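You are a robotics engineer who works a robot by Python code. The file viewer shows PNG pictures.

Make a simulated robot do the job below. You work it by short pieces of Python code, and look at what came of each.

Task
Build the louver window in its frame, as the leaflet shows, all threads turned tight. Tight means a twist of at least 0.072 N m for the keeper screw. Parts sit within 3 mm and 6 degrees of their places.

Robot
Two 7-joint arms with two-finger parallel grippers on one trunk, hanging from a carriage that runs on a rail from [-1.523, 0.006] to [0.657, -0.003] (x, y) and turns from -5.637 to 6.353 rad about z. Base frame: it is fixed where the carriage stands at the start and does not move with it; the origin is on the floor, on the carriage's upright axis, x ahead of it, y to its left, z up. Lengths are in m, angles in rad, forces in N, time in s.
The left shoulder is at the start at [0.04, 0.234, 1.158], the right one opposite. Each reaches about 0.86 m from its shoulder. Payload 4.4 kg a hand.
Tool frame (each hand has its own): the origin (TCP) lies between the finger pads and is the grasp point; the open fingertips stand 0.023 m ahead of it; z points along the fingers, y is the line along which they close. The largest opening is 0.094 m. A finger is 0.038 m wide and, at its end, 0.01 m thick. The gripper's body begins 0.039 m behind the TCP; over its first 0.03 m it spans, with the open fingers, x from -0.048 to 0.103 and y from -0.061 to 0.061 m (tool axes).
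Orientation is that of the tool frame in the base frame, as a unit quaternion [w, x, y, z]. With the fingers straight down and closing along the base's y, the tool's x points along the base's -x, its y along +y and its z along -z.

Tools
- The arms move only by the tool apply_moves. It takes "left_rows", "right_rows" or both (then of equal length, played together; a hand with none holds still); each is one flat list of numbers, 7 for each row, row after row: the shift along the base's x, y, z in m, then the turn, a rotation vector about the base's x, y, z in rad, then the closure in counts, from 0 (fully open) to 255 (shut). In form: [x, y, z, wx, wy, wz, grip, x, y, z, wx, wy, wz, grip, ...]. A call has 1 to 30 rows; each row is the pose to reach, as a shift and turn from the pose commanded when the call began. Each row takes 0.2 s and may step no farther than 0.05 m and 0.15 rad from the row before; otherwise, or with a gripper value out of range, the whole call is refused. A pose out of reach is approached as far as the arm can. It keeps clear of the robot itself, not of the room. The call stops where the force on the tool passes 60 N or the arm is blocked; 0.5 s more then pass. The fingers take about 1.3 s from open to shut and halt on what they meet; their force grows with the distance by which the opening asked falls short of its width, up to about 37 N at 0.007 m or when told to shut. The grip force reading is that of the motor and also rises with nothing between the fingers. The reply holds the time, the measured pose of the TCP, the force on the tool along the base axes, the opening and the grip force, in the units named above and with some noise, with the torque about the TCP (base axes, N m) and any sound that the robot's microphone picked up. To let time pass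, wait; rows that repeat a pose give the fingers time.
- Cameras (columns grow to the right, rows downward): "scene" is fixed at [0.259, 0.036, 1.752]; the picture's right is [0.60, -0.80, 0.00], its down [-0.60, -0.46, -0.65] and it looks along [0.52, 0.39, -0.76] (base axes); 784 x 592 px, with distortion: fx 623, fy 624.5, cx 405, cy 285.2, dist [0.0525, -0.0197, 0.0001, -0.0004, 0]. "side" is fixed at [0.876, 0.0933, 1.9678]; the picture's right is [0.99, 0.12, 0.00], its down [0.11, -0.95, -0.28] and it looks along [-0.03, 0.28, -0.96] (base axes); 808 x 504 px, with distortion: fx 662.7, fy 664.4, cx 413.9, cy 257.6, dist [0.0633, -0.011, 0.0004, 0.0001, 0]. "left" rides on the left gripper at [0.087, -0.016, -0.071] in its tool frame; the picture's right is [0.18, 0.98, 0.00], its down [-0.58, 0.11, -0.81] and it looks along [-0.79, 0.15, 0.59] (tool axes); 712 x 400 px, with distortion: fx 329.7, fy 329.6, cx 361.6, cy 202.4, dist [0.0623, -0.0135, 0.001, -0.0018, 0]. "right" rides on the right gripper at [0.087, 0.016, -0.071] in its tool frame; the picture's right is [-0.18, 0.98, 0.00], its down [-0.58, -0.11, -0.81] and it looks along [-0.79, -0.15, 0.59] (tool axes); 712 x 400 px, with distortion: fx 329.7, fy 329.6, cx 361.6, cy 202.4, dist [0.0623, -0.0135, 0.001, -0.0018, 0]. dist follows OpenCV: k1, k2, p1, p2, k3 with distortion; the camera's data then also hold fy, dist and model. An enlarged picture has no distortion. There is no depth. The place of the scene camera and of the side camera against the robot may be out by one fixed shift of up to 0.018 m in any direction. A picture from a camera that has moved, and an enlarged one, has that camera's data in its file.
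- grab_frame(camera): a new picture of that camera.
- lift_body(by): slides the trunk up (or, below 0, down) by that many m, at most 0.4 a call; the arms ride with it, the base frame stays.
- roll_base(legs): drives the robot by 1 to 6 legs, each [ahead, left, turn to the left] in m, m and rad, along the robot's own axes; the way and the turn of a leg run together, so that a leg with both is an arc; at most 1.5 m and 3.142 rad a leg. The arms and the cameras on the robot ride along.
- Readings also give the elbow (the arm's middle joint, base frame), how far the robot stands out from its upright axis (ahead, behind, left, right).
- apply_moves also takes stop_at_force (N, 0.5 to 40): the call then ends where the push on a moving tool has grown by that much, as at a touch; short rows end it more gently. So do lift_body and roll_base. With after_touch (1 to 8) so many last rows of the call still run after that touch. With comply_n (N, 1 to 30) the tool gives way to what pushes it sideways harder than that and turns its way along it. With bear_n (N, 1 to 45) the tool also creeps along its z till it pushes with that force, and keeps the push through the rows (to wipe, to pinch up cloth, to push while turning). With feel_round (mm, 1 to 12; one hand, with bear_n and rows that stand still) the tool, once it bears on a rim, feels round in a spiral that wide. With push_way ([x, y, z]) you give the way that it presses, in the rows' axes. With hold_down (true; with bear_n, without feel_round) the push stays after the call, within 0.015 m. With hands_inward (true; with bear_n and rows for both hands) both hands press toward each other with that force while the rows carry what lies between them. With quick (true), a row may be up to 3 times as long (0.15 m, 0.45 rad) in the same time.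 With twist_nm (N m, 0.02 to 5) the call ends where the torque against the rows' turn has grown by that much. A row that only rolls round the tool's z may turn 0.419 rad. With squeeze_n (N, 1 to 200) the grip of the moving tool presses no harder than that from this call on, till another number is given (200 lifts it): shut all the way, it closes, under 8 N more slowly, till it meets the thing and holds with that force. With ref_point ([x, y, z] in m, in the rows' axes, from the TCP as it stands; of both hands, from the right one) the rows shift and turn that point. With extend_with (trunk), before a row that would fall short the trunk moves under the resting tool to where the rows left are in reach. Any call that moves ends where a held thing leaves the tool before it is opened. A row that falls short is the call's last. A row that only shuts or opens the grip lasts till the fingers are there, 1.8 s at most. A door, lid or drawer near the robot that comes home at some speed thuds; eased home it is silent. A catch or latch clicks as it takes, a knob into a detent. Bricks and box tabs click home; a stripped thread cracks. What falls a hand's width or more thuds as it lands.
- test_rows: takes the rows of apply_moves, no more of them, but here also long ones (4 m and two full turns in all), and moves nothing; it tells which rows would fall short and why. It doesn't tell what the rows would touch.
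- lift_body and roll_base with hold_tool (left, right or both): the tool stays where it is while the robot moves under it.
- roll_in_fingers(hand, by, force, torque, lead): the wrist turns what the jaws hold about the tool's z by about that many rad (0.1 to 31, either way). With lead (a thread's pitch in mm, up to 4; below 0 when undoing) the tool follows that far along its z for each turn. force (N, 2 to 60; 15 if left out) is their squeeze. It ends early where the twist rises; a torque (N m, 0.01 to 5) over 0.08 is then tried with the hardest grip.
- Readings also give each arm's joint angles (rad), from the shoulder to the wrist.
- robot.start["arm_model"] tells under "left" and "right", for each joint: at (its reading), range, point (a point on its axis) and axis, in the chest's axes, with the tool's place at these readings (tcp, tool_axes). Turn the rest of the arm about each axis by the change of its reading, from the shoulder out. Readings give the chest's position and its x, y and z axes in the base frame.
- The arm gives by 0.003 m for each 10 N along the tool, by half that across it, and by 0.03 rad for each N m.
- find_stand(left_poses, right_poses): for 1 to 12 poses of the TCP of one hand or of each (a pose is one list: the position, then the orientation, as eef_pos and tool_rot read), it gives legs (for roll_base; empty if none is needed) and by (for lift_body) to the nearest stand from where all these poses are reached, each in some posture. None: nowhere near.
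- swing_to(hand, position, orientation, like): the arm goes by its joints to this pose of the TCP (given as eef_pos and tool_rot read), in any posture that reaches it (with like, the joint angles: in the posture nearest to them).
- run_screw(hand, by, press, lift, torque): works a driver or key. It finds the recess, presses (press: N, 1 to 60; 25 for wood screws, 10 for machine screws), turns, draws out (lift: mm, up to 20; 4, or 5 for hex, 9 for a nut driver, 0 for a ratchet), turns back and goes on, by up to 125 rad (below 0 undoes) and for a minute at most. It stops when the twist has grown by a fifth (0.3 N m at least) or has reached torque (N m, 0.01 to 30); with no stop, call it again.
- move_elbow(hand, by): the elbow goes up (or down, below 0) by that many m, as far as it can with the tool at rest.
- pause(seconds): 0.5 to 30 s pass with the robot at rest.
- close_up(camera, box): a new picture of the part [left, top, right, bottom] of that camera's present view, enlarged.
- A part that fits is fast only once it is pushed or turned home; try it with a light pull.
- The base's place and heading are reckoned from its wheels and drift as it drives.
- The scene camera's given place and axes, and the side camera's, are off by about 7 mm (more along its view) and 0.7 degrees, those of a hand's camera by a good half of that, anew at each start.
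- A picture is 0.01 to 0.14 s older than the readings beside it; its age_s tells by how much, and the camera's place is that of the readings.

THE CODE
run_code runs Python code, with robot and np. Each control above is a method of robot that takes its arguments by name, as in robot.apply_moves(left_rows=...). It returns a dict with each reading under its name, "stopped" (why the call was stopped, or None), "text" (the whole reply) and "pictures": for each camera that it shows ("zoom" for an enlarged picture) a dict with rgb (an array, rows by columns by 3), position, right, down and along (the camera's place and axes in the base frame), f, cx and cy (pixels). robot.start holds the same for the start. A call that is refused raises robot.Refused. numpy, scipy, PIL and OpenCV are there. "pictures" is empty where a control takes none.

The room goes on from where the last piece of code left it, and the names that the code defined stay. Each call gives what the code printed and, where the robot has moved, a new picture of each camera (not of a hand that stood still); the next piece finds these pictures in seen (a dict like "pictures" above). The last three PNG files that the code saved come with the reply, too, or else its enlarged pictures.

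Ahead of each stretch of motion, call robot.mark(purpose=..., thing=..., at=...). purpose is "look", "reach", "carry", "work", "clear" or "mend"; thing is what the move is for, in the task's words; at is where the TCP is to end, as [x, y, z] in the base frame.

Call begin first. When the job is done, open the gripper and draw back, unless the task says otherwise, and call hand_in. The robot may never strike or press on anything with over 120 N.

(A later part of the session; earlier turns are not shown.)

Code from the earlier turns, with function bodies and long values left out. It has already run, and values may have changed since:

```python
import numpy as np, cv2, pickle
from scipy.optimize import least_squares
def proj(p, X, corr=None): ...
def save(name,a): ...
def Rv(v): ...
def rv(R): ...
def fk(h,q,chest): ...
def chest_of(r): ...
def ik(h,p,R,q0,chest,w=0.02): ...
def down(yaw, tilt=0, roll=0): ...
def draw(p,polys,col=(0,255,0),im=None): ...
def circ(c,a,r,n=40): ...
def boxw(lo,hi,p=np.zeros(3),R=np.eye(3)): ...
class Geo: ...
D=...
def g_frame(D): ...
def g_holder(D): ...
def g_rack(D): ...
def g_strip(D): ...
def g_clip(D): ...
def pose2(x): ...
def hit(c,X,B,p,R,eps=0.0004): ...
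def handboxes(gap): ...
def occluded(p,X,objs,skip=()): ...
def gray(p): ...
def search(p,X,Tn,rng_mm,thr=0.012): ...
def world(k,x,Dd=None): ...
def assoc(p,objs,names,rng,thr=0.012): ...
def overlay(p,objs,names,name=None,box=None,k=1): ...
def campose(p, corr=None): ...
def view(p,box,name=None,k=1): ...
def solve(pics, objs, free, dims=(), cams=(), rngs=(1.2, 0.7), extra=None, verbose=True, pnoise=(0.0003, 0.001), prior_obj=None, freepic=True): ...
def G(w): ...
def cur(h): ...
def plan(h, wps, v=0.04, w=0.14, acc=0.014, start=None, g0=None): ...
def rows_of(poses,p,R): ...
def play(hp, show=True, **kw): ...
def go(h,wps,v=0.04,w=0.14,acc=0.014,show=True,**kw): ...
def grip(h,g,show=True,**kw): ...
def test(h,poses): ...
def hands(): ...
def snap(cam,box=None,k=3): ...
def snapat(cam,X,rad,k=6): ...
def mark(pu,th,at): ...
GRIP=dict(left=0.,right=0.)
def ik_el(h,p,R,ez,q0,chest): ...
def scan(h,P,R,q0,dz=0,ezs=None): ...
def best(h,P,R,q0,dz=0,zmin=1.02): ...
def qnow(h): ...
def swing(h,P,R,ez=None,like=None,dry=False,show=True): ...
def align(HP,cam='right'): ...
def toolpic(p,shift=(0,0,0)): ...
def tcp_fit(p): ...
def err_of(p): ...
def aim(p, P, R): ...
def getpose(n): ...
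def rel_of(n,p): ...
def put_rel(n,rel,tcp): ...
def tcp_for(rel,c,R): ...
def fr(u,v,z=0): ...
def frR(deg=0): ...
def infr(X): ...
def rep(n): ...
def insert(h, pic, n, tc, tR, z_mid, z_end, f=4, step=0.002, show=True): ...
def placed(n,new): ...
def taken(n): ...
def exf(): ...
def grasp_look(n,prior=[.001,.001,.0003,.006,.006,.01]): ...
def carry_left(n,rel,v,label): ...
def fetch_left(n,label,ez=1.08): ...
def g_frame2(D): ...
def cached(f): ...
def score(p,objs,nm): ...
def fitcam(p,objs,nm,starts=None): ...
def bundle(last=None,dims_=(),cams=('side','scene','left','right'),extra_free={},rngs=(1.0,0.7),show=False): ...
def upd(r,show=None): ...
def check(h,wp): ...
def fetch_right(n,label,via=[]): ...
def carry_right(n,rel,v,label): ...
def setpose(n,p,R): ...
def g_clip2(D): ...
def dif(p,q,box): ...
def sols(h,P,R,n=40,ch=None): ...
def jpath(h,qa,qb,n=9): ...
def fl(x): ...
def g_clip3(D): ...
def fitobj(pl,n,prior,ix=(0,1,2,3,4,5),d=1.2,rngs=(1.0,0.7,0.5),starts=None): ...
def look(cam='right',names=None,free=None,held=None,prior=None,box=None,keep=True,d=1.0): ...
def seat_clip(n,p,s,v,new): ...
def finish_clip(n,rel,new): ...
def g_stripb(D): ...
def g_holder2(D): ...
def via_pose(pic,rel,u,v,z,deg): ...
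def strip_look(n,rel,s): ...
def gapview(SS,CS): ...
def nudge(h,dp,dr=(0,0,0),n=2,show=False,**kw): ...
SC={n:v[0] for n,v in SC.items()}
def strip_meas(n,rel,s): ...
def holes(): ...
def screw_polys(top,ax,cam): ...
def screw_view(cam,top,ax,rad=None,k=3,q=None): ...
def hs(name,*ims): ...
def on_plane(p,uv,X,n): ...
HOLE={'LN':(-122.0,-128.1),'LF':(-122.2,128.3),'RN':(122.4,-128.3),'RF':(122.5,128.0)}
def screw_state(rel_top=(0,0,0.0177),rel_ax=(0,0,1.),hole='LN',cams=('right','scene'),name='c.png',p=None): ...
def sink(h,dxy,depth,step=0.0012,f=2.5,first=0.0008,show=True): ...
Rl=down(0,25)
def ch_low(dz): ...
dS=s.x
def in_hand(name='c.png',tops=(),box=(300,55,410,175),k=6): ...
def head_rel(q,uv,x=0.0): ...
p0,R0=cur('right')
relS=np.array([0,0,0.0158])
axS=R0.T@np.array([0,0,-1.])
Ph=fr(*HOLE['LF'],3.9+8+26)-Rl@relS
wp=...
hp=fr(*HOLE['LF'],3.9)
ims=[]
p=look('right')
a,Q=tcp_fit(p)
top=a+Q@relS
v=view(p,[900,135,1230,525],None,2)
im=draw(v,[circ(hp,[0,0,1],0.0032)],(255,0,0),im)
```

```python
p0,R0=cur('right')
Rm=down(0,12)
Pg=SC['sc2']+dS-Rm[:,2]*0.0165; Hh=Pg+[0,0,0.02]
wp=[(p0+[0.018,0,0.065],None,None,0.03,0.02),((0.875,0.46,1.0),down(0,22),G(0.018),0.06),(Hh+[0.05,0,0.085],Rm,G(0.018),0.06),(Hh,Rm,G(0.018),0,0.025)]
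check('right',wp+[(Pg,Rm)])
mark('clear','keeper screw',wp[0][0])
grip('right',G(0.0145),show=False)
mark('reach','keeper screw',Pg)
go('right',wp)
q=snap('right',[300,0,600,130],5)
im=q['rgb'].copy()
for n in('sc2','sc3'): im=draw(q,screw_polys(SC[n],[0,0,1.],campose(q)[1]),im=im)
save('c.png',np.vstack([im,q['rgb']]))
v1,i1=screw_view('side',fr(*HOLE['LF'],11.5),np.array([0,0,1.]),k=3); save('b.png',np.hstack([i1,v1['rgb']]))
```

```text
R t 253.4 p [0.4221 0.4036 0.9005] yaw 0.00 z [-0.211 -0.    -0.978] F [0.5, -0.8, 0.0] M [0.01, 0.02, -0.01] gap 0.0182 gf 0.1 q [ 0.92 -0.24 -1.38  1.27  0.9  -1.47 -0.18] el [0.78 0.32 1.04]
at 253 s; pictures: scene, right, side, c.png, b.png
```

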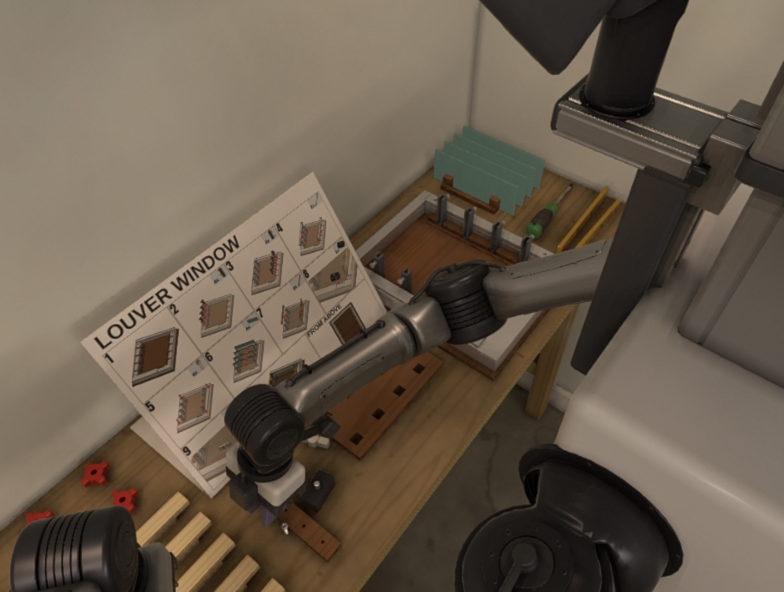

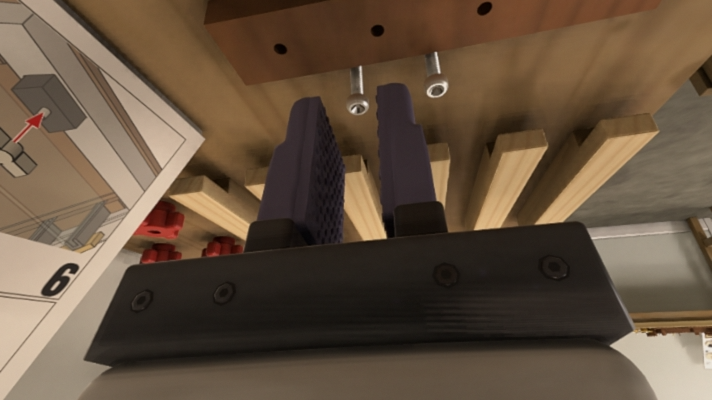

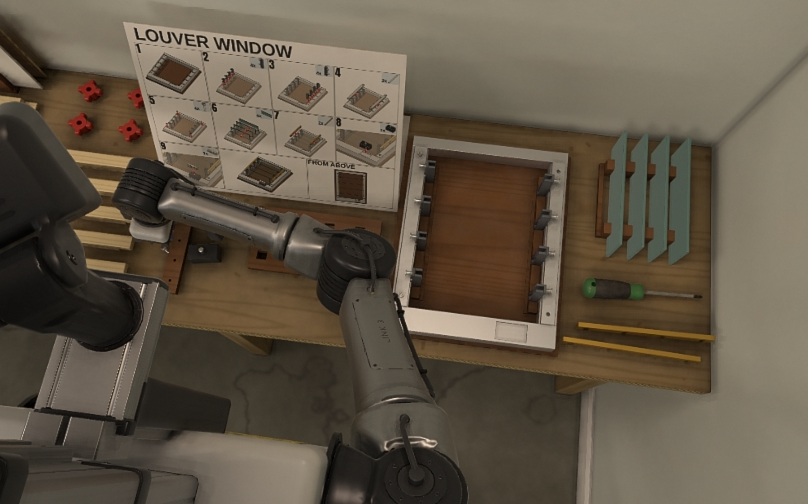

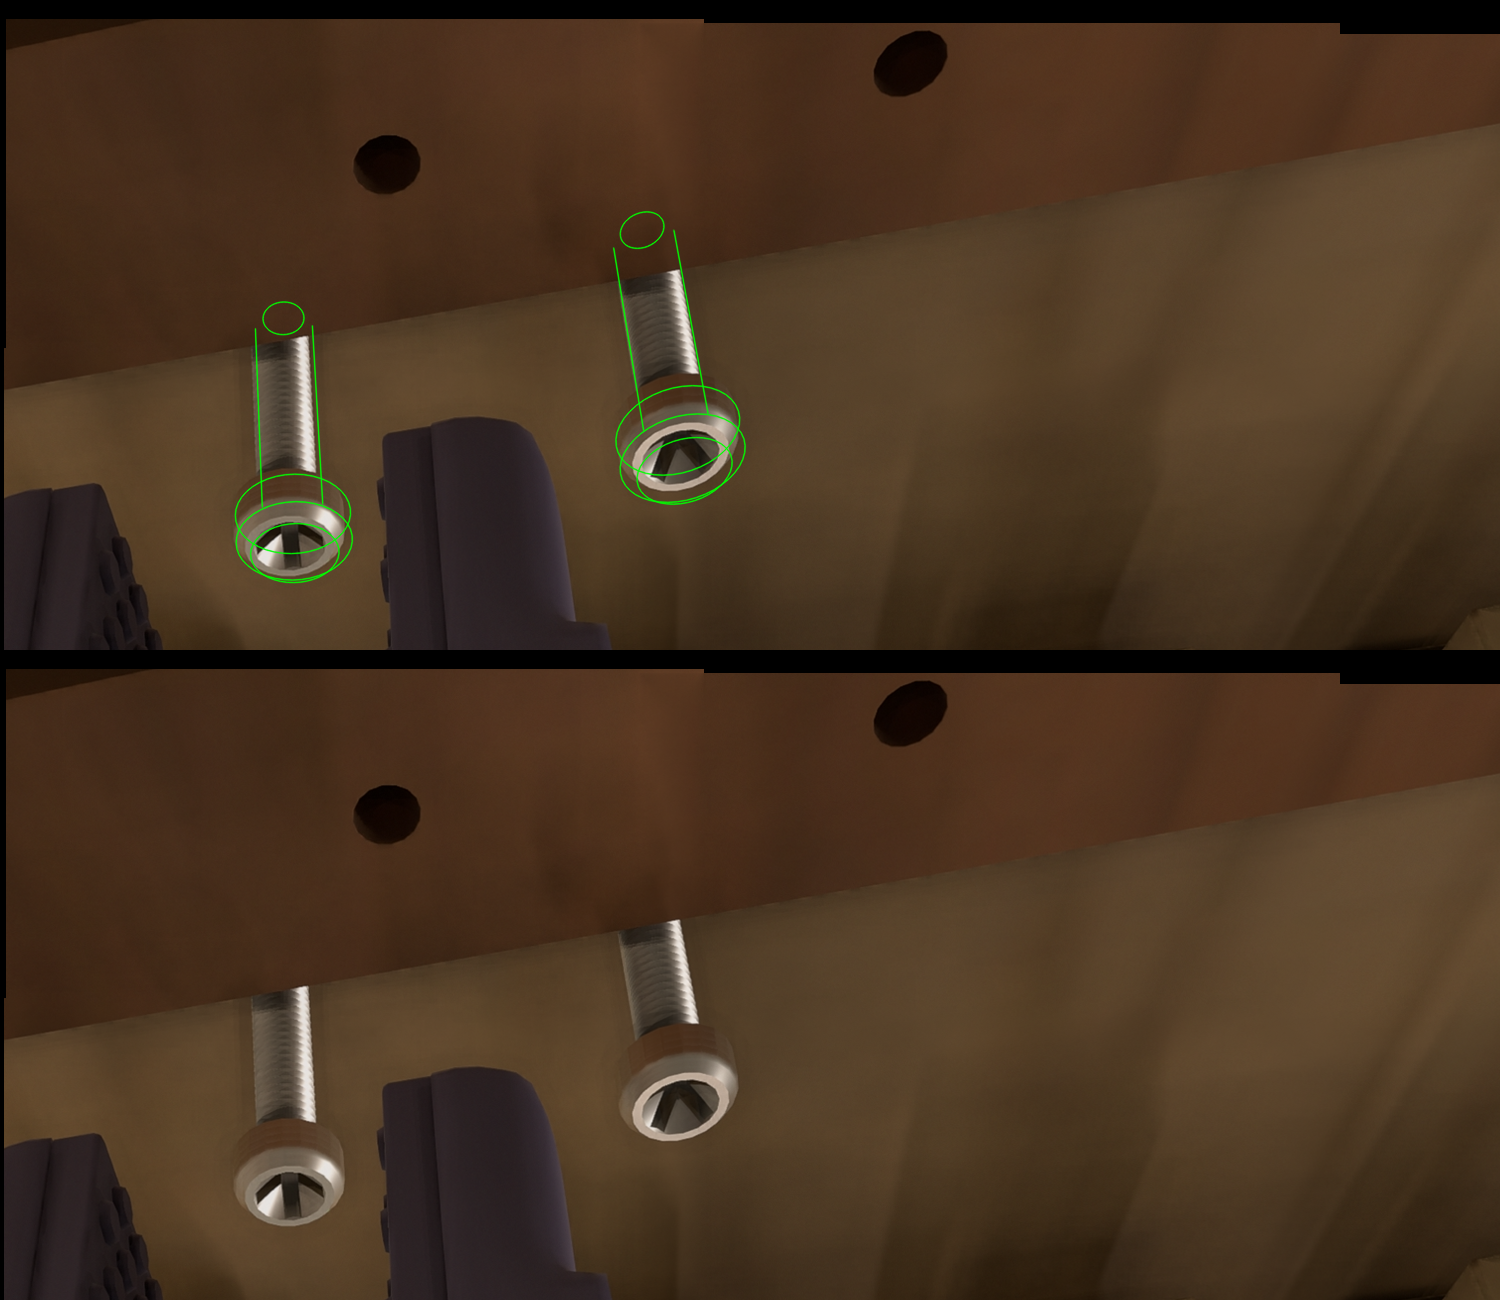

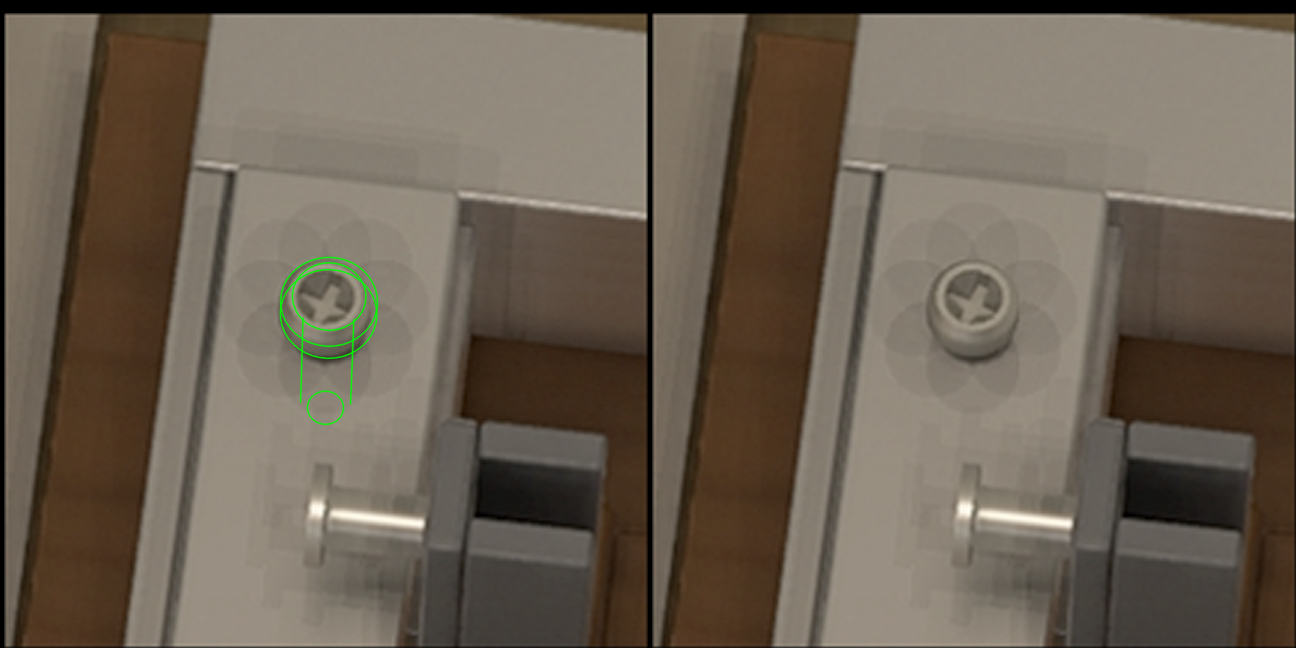

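```python
rk,RK=getpose('rack'); RH=[rk+RK@np.array([0,(i-1.5)*D['kp']*1e-3,0]) for i in range(4)]
print([proj(q,h).round() for h in RH])
def fit_off(q,pts):
    s=least_squares(lambda d:np.r_[np.concatenate([proj(q,X+d)-uv for X,uv in pts])/3,d/0.002],np.zeros(3)); print('off',s.x*1e3,s.fun.round(1)); return s.x
hs_=[(387,164),(911,63)]
pts=[(SC['sc2'],(290,546)),(SC['sc3'],(680,456))]+[(min(RH,key=lambda h:np.linalg.norm(proj(q,h)-uv)),uv) for uv in hs_]
d=fit_off(q,pts)
a,Q=tcp_fit(q)
# the head's own ray fixes the sideways place
hd=on_plane(q,(290,546),SC['sc2']+d,np.array([0,0,1.])); print(hd-SC['sc2'])
sh=hd-Q[:,2]*0.0165-a; print(sh*1e3)
def glide(h,sh,fr_=(0.25,0.6,0.85,1.0),show=True,**kw):
    rows=[]
    for t in fr_: rows+=[float(sh[0])*min(1,t*1.6),float(sh[1])*min(1,t*1.6),float(sh[2])*t,0,0,0,float(GRIP[h])]
    return upd(robot.apply_moves(**{h+'_rows':rows},**kw),h if show else None)
glide('right',sh)
q=in_hand(tops=[((0,0,0.0165),[0,0,1.])])
```

```text
[array([1482.,  -28.]), array([911.,  82.]), array([393., 181.]), array([-79., 271.])]
off [ 1.3751  0.2136 -0.0515] [-0.5 -1.3  0.4  0.9  0.2  0.2 -0.1  0.1  0.7  0.1 -0. ]
[ 0.0009  0.0002 -0.0001]
[ -3.7713   0.187  -19.1613]
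R t 254.5 p [0.4192 0.4041 0.8812] yaw -0.01 z [-0.209 -0.002 -0.978] F [-1.6, 0.4, 0.1] M [0.0, 0.03, 0.03] gap 0.0182 gf 0.0 q [ 0.9  -0.26 -1.4   1.22  0.88 -1.43 -0.2 ] el [0.77 0.32 1.04]
at 255 s; pictures: scene, right, side, c.png
```

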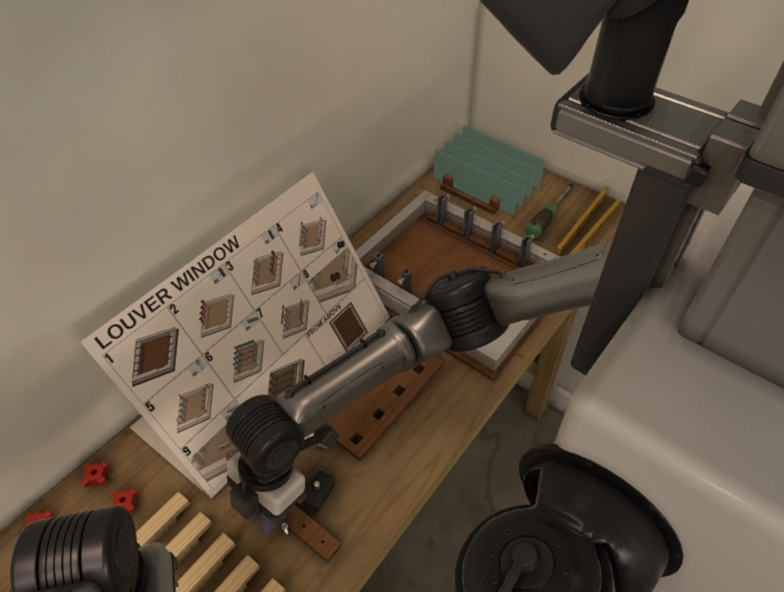

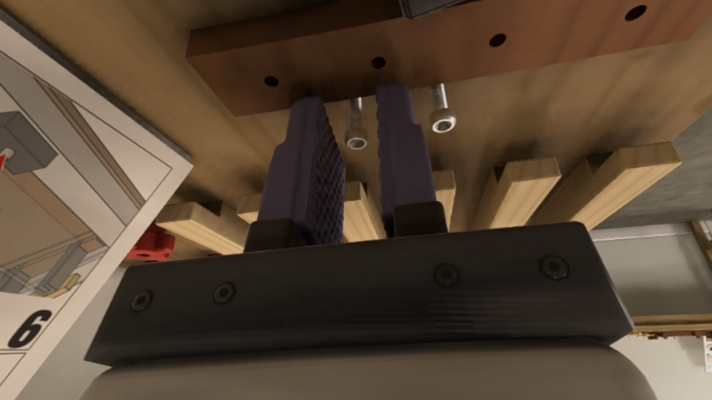

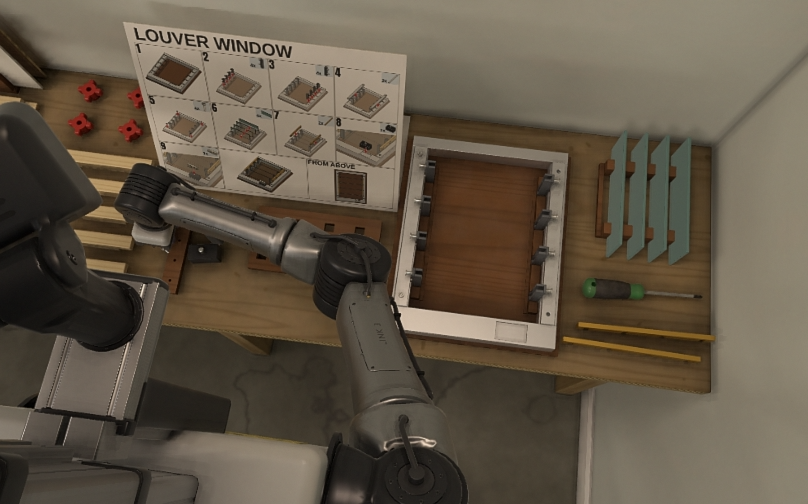

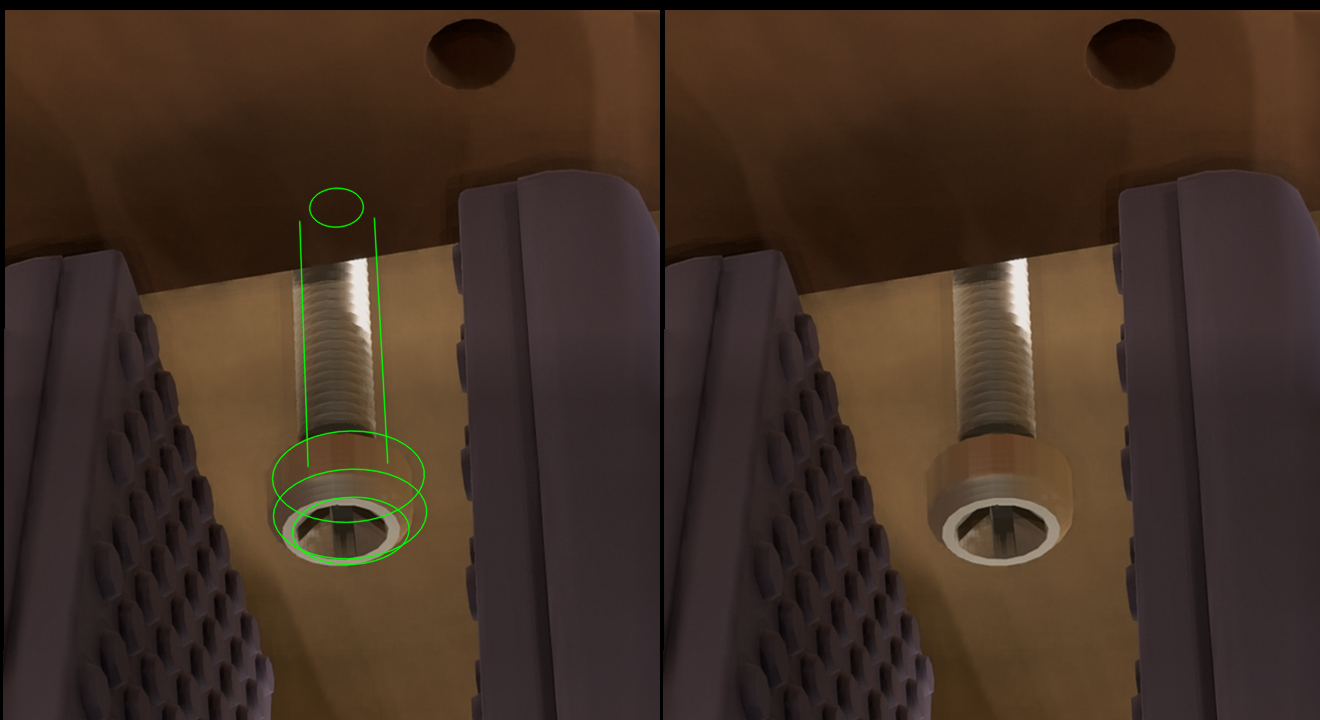

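```python
def pick_rel(n):
    pp=look('right',names=['rack'],keep=False)
    a,Q=tcp_fit(pp); print('rel by rack fit',((SC[n]-a)@Q*1e3).round(2)); return pp,a,Q
pp,a,Q=pick_rel('sc2')
aq,Qq=tcp_fit(q)
hr=(on_plane(q,(341,531),aq+Qq@((SC['sc2']-a)@Q),np.array([0,0,1.]))-aq)@Qq; print('by ray',hr*1e3)
grip('right',255,squeeze_n=20)
p0,R0=cur('right'); axS=R0.T@np.array([0,0,-1.]); relS=np.array([hr[0],0,hr[2]])
Ph=fr(*HOLE['RF'],3.9+8+26)-Rm@relS
wp=[(p0+[0.003,0,0.075],None,None,0.035,0.02),((0.62,0.43,1.0),Rm,None,0.06),((0.90,0.49,1.0),Rm,None,0.08),(Ph+[0,0,0.06],Rm,None,0.04),(Ph,Rm,None,0,0.012)]
check('right',wp)
mark('carry','keeper screw',Ph)
go('right',wp)
def over_hole(hole,name='b.png'):
    p=look('right')
    a,Q=tcp_fit(p); top=a+Q@relS; tip=a+Q@(relS+axS*0.026); hp=fr(*HOLE[hole],3.9); print('top',infr(top).round(2),'tip',infr(tip).round(2),'hole',HOLE[hole])
    v=view(p,[900,135,1230,525],None,2); im=draw(v,screw_polys(top,-Q@axS,campose(v)[1])); im=draw(v,[circ(hp,[0,0,1],0.0032)],(255,0,0),im)
    v2,i2=screw_view('scene',top,-Q@axS,k=3); i2=draw(v2,[circ(hp,[0,0,1],0.0032)],(255,0,0),i2)
    hs(name,im,v['rgb'],i2); return p,top,tip
p,top,tip=over_hole('RF')
```

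```text
score 32 2 [] tcp err mm [-0.1 -0.8  0. ] [ 0.8  1.1 -1.2]
rel by rack fit [ 0.79 -0.68 16.2 ]
by ray [ 0.3137 -0.5257 16.3029]
R t 255.7 p [0.4187 0.4034 0.8826] yaw -0.01 z [-0.209 -0.002 -0.978] F [0.4, -0.3, 0.2] M [-0.02, 0.0, 0.01] gap 0.008 gf 23.7 q [ 0.9  -0.26 -1.4   1.22  0.89 -1.43 -0.2 ] el [0.77 0.32 1.04]
  stopped: None {'right_mean force': [0.04, -0.12, 0.03]}
R t 261.7 p [1.085  0.5865 0.9348] yaw 0.13 z [-0.207  0.002 -0.978] F [0.2, -0.4, 0.6] M [-0.02, -0.02, -0.01] gap 0.008 gf 24.6 q [ 0.96  0.82 -0.95  1.15  1.35 -1.5  -1.4 ] el [1.15 0.27 1.11]
score 128 47 [] tcp err mm [ 1.1  1.2 -1.3] [ 0.5 -2.3 -1.8]
top [123.77 127.1   36.48] tip [123.89 127.22  10.48] hole (122.5, 128.0)
at 262 s; pictures: scene, right, side, b.png
```

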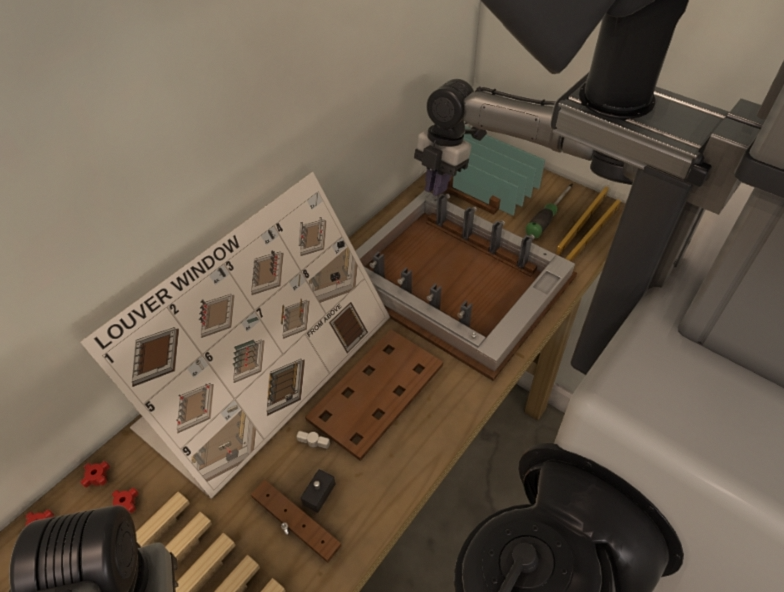

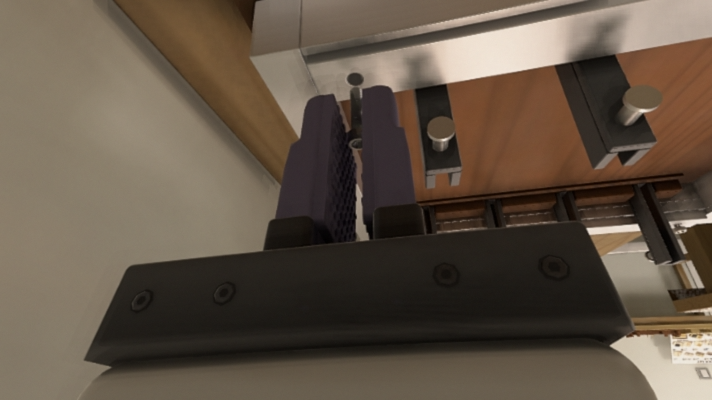

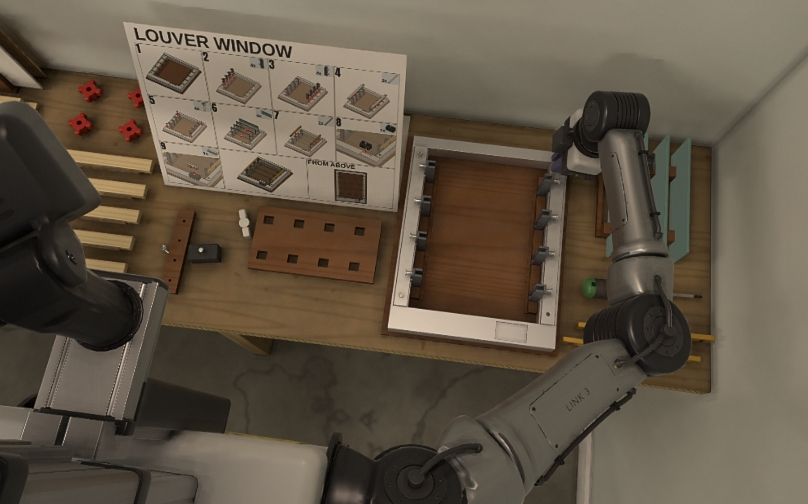

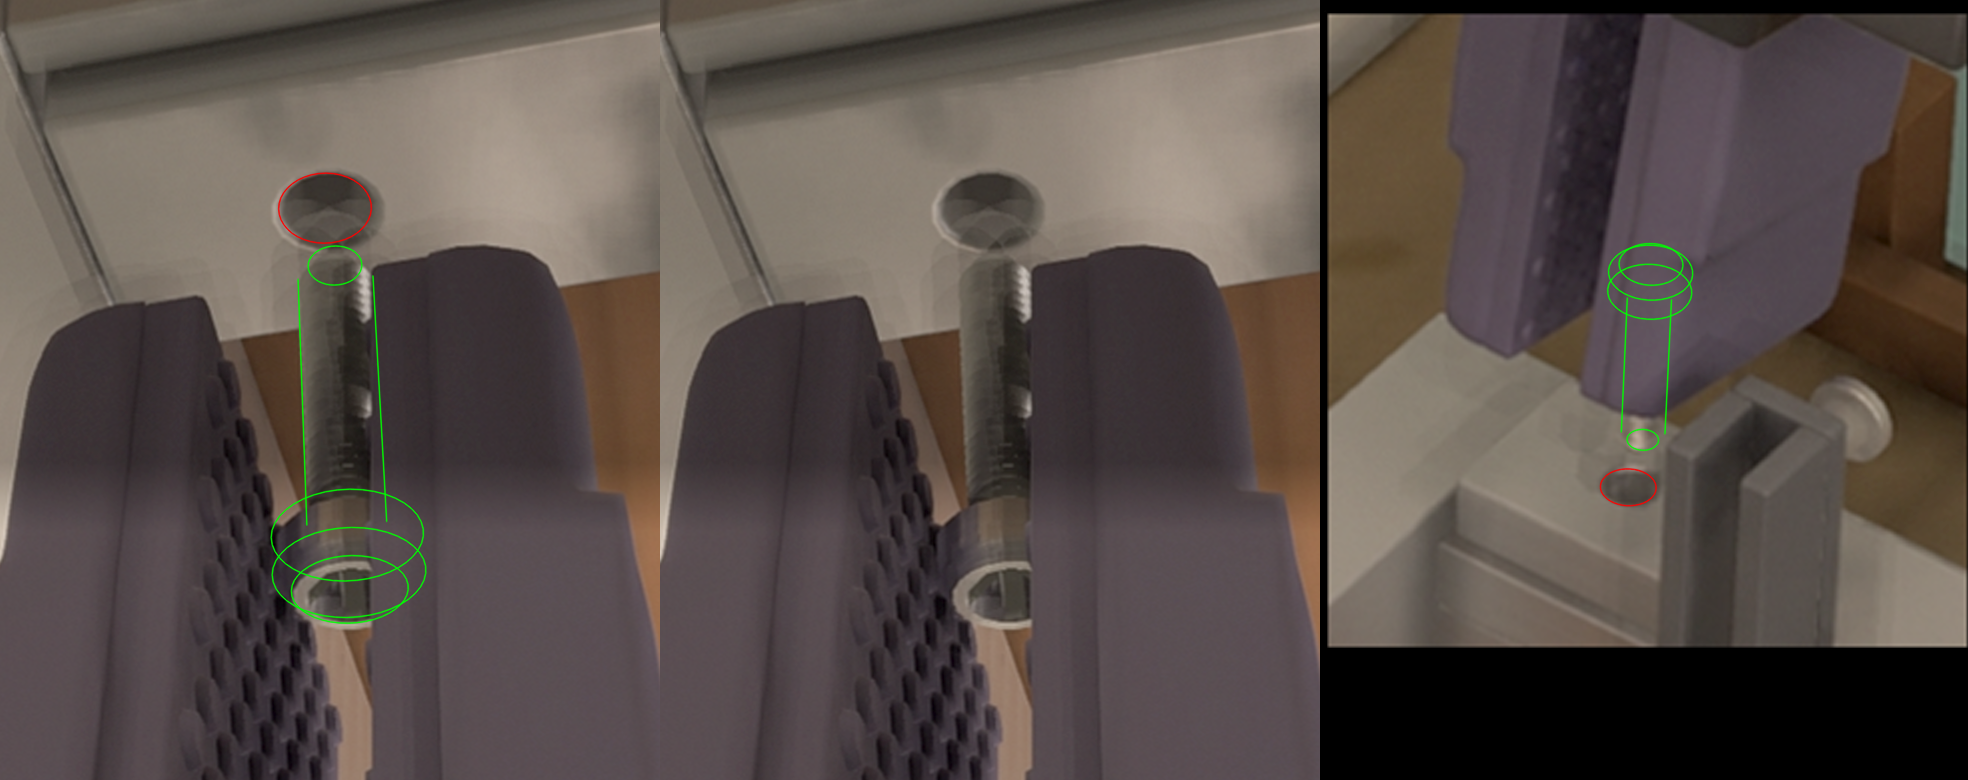

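```python
sink('right',[-0.0012,0.0007],0.0185,step=0.0018,f=2.5)
p,top,tip=over_hole('RF')
```

```text
R t 264.5 p [1.084  0.5884 0.915 ] yaw 0.13 z [-0.205  0.002 -0.979] F [-0.1, 0.1, 0.5] M [0.0, 0.0, -0.04] gap 0.008 gf 24.6 q [ 0.96  0.81 -0.99  1.11  1.36 -1.45 -1.42] el [1.14 0.27 1.11]
score 81 64 [] tcp err mm [ 0.6  0.3 -0.6] [ 0.6  0.2 -1.4]
top [122.31 128.14  17.38] tip [122.42 128.27  -8.62] hole (122.5, 128.0)
at 264 s; pictures: scene, right, side, b.png
```

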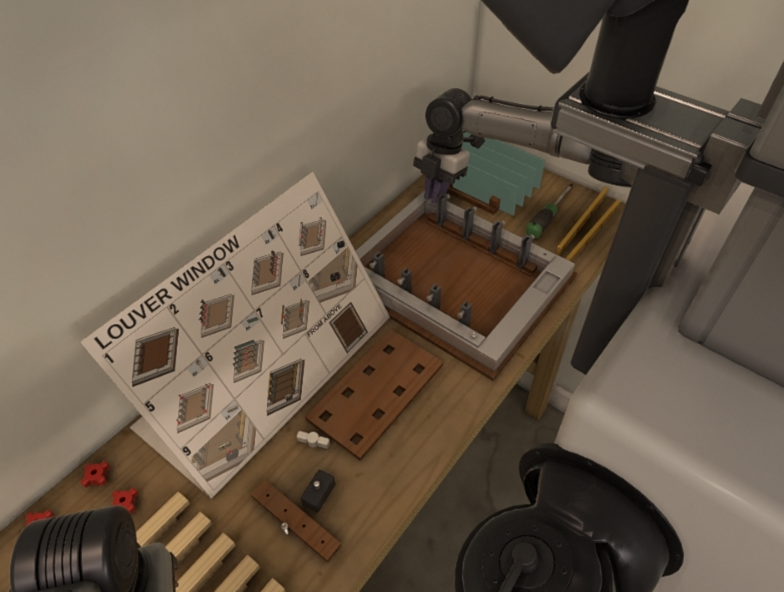

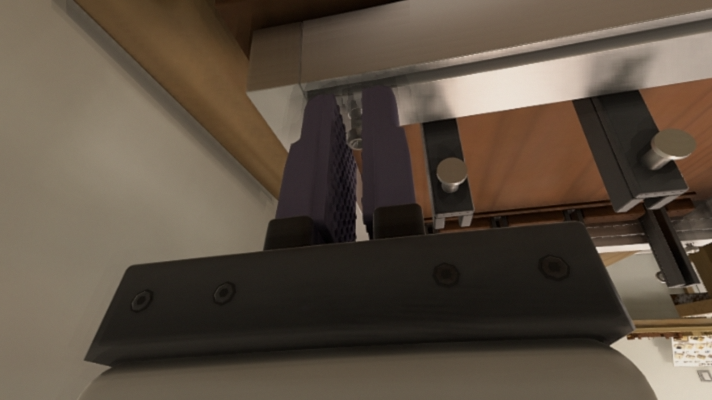

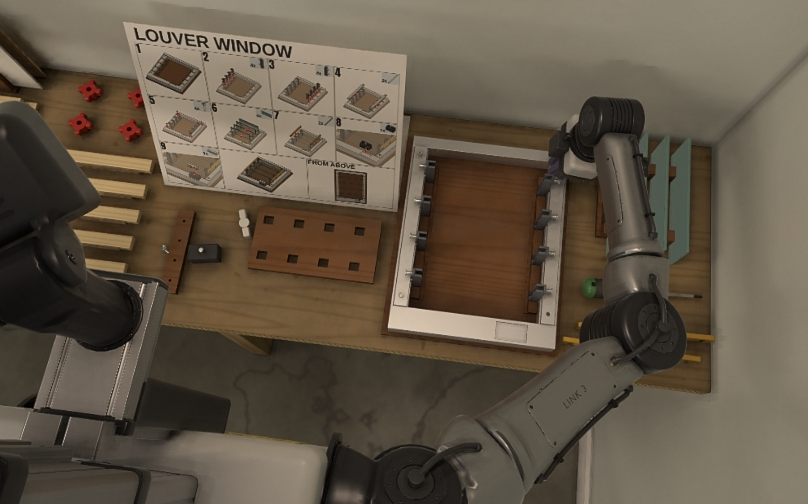

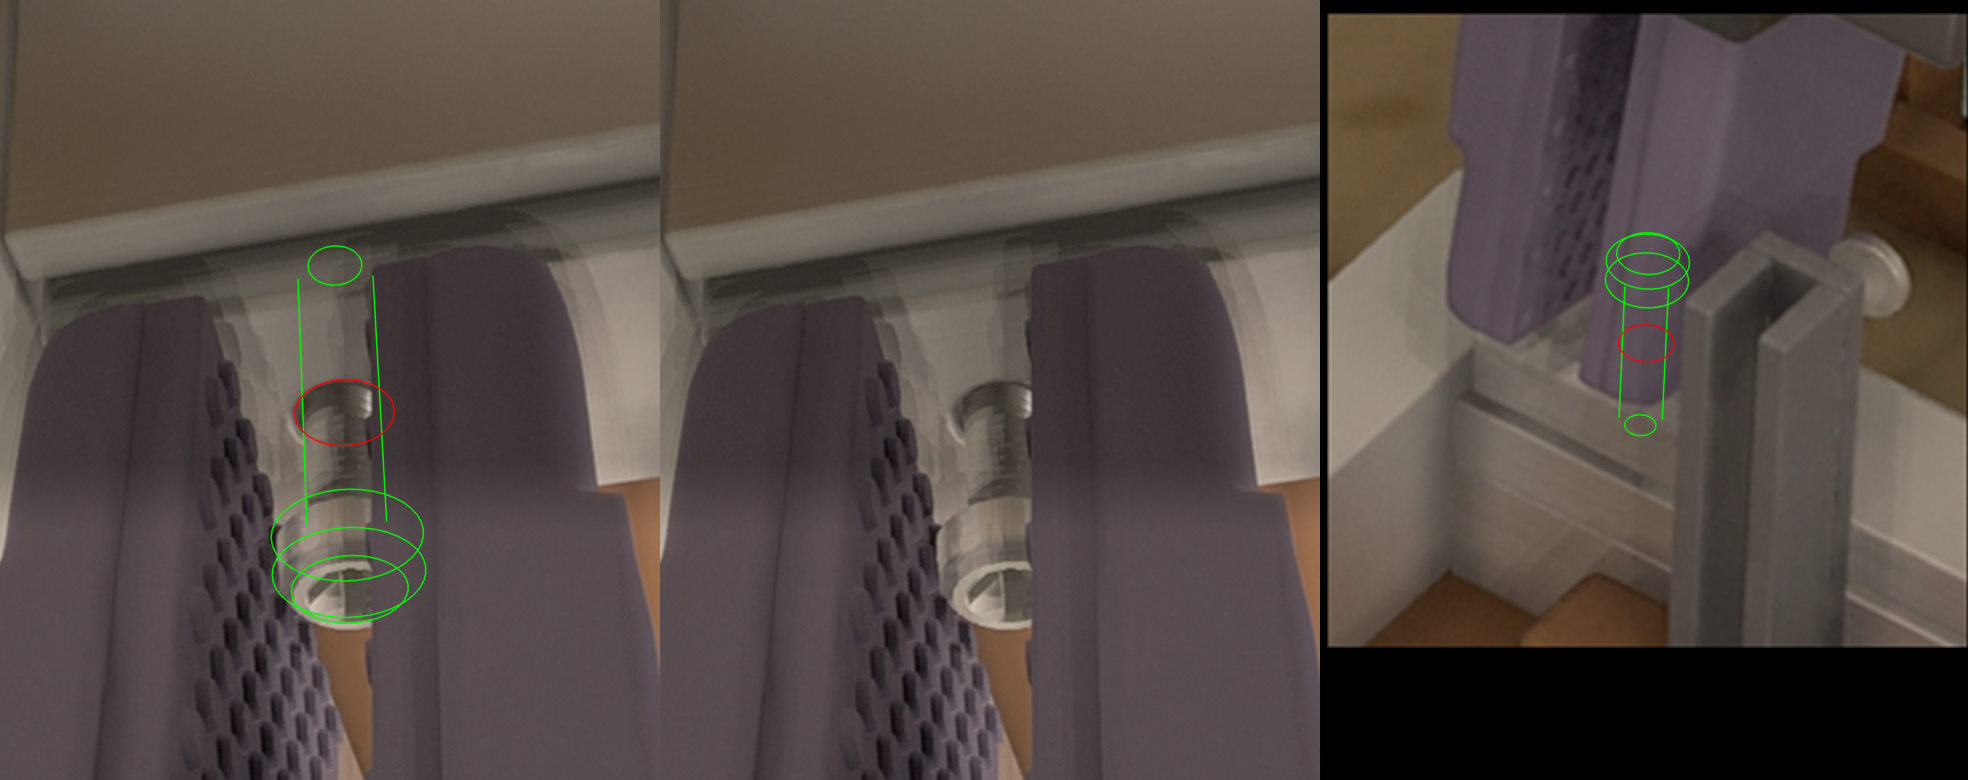

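```python
p0,R0=cur('right')
Pg=SC['sc3']-Rm[:,2]*0.0165; Hh=Pg+[0.0005,0,0.019]
wp=[(p0+[0,0,0.075],None,None,0.035,0.02),((0.90,0.49,1.0),Rm,G(0.018),0.08),(Hh+[0.05,0.005,0.09],Rm,G(0.018),0.06),(Hh,Rm,G(0.018),0,0.025)]
check('right',wp+[(Pg,Rm)])
mark('clear','keeper screw',wp[0][0])
grip('right',G(0.0145),show=False)
mark('reach','keeper screw',Pg)
go('right',wp)
pp,a,Q=pick_rel('sc3')
v=view(pp,[900,135,1230,525],None,2); hs('c.png',draw(v,screw_polys(SC['sc3'],[0,0,1.],campose(v)[1])),v['rgb'])
print((SC['sc3']-Q[:,2]*0.0165-a)*1e3)
v1,i1=screw_view('side',fr(*HOLE['RF'],11.5),np.array([0,0,1.]),k=3); save('b.png',np.hstack([i1,v1['rgb']]))
SD_side=snap('side',[570,120,730,380],6); SD_scene=snap('scene',[420,115,630,265],6)
```

```text
R t 270.9 p [0.4222 0.3728 0.9015] yaw -0.13 z [-0.211 -0.002 -0.978] F [0.4, 0.0, 0.2] M [-0.02, 0.0, 0.0] gap 0.0181 gf 0.0 q [ 0.89 -0.23 -1.41  1.36  0.87 -1.5  -0.1 ] el [0.78 0.32 1.03]
score 33 9 [] tcp err mm [ 0.1  0.5 -0.7] [-0.5  0.4 -1.5]
rel by rack fit [ 4.26  0.37 35.18]
[  0.2155  -0.425  -19.1577]
at 271 s; pictures: scene, right, side, c.png, b.png
```

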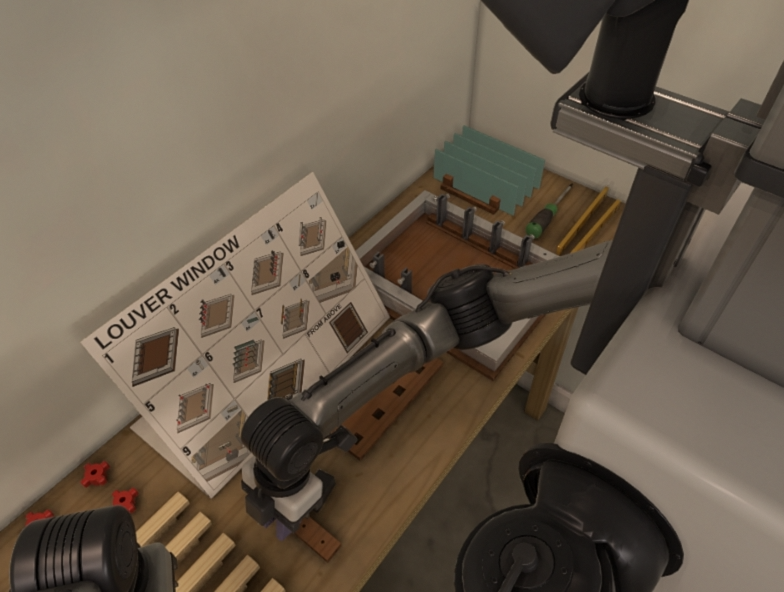

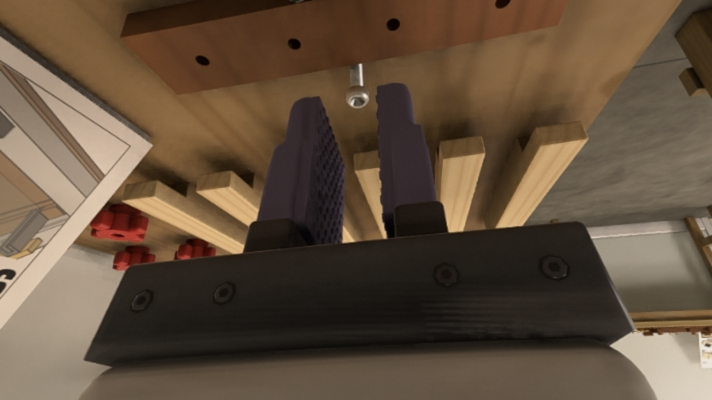

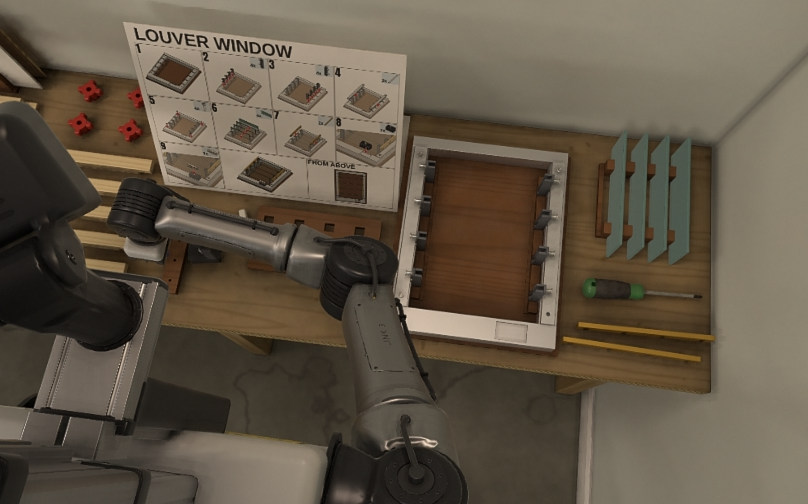

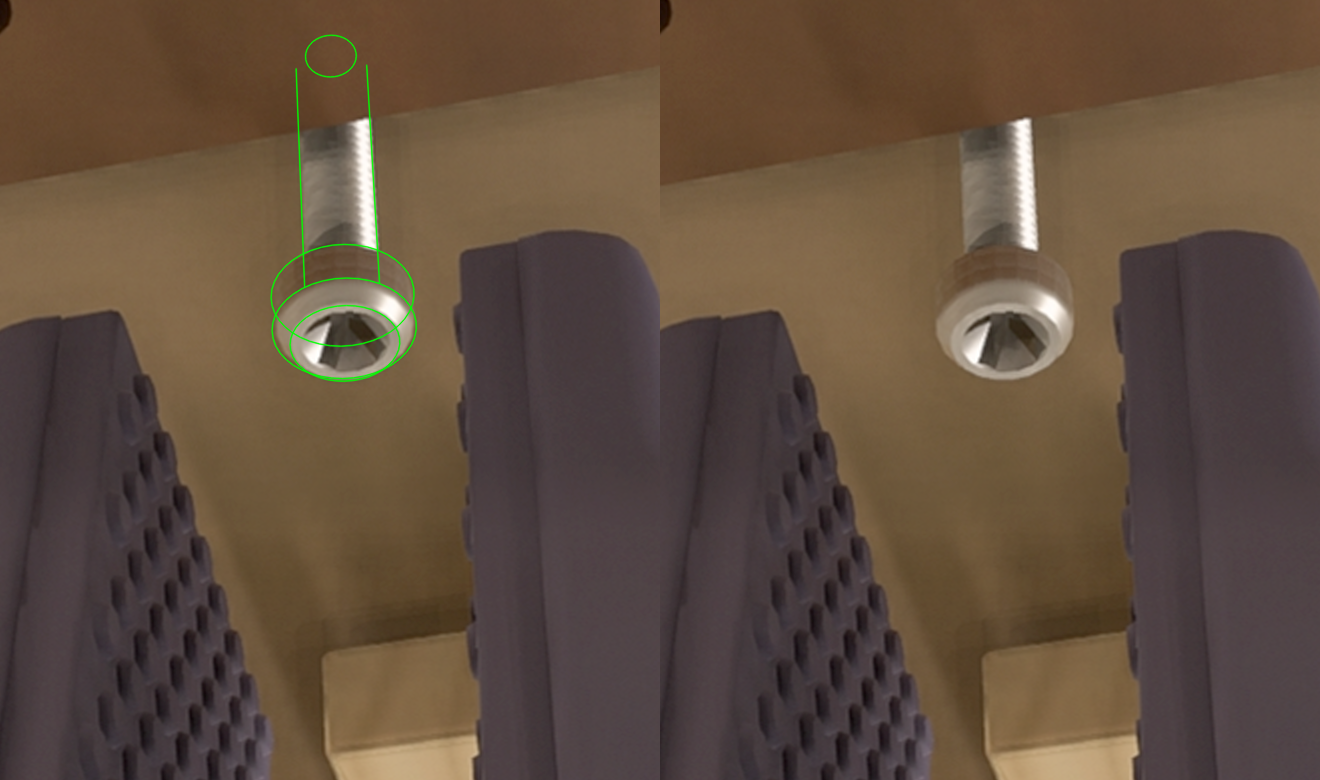

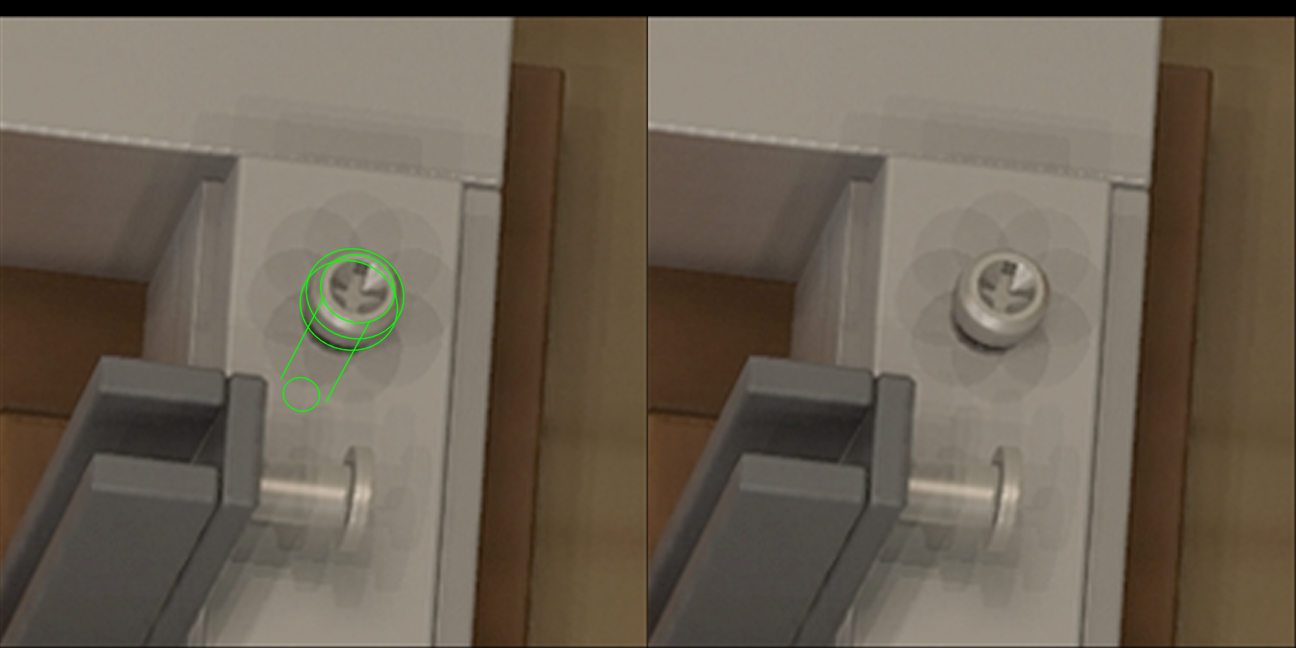

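```python
glide('right',SC['sc3']-Q[:,2]*0.0165-a)
pp,a,Q=pick_rel('sc3'); hr=(SC['sc3']-a)@Q
v=view(pp,[900,135,1230,525],None,2); hs('c.png',draw(v,screw_polys(SC['sc3'],[0,0,1.],campose(v)[1])),v['rgb'])
assert abs(hr[1])<0.0015
grip('right',255,squeeze_n=20)
p0,R0=cur('right'); axS=Q.T@np.array([0,0,-1.]); relS=np.array([hr[0],0,hr[2]])
Ph=fr(*HOLE['RN'],3.9+8+26)-Rm@relS
wp=[(p0+[0.003,0,0.075],None,None,0.035,0.02),((0.62,0.35,0.995),Rm,None,0.06),(Ph+[0,0,0.06],Rm,None,0.05),(Ph,Rm,None,0,0.012)]
check('right',wp)
mark('carry','keeper screw',Ph)
go('right',wp)
p,top,tip=over_hole('RN')
```

```text
R t 272.0 p [0.423  0.3728 0.8826] yaw -0.23 z [-0.211  0.    -0.978] F [-1.4, 0.2, -0.5] M [0.01, -0.02, -0.02] gap 0.0181 gf 0.1 q [ 0.87 -0.23 -1.42  1.32  0.85 -1.46 -0.12] el [0.78 0.31 1.03]
score 37 28 [] tcp err mm [-0.6  0.7 -1.6] [-2.   1.  -1.2]
rel by rack fit [ 0.07  0.66 15.83]
R t 273.1 p [0.423  0.3728 0.8826] yaw -0.23 z [-0.211  0.    -0.978] F [-0.6, 0.6, 0.4] M [0.04, 0.01, 0.0] gap 0.008 gf 27.1 q [ 0.87 -0.23 -1.43  1.32  0.85 -1.46 -0.12] el [0.78 0.31 1.03]
  stopped: None {'right_mean force': [0.15, 0.13, 0.01]}
R t 278.9 p [1.084  0.3336 0.9329] yaw 0.10 z [-0.207 -0.002 -0.978] F [0.2, -0.2, -0.1] M [0.01, -0.02, -0.02] gap 0.008 gf 27.3 q [ 0.56  1.5  -1.03  2.08  1.47 -1.09 -1.06] el [1.26 0.07 1.22]
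score 139 74 [] tcp err mm [ 0.1 -1.5 -0.2] [-0.  -1.5  1. ]
top [ 122.96 -128.56   36.17] tip [ 123.14 -128.54   10.17] hole (122.4, -128.3)
at 279 s; pictures: scene, right, side, c.png, b.png
```

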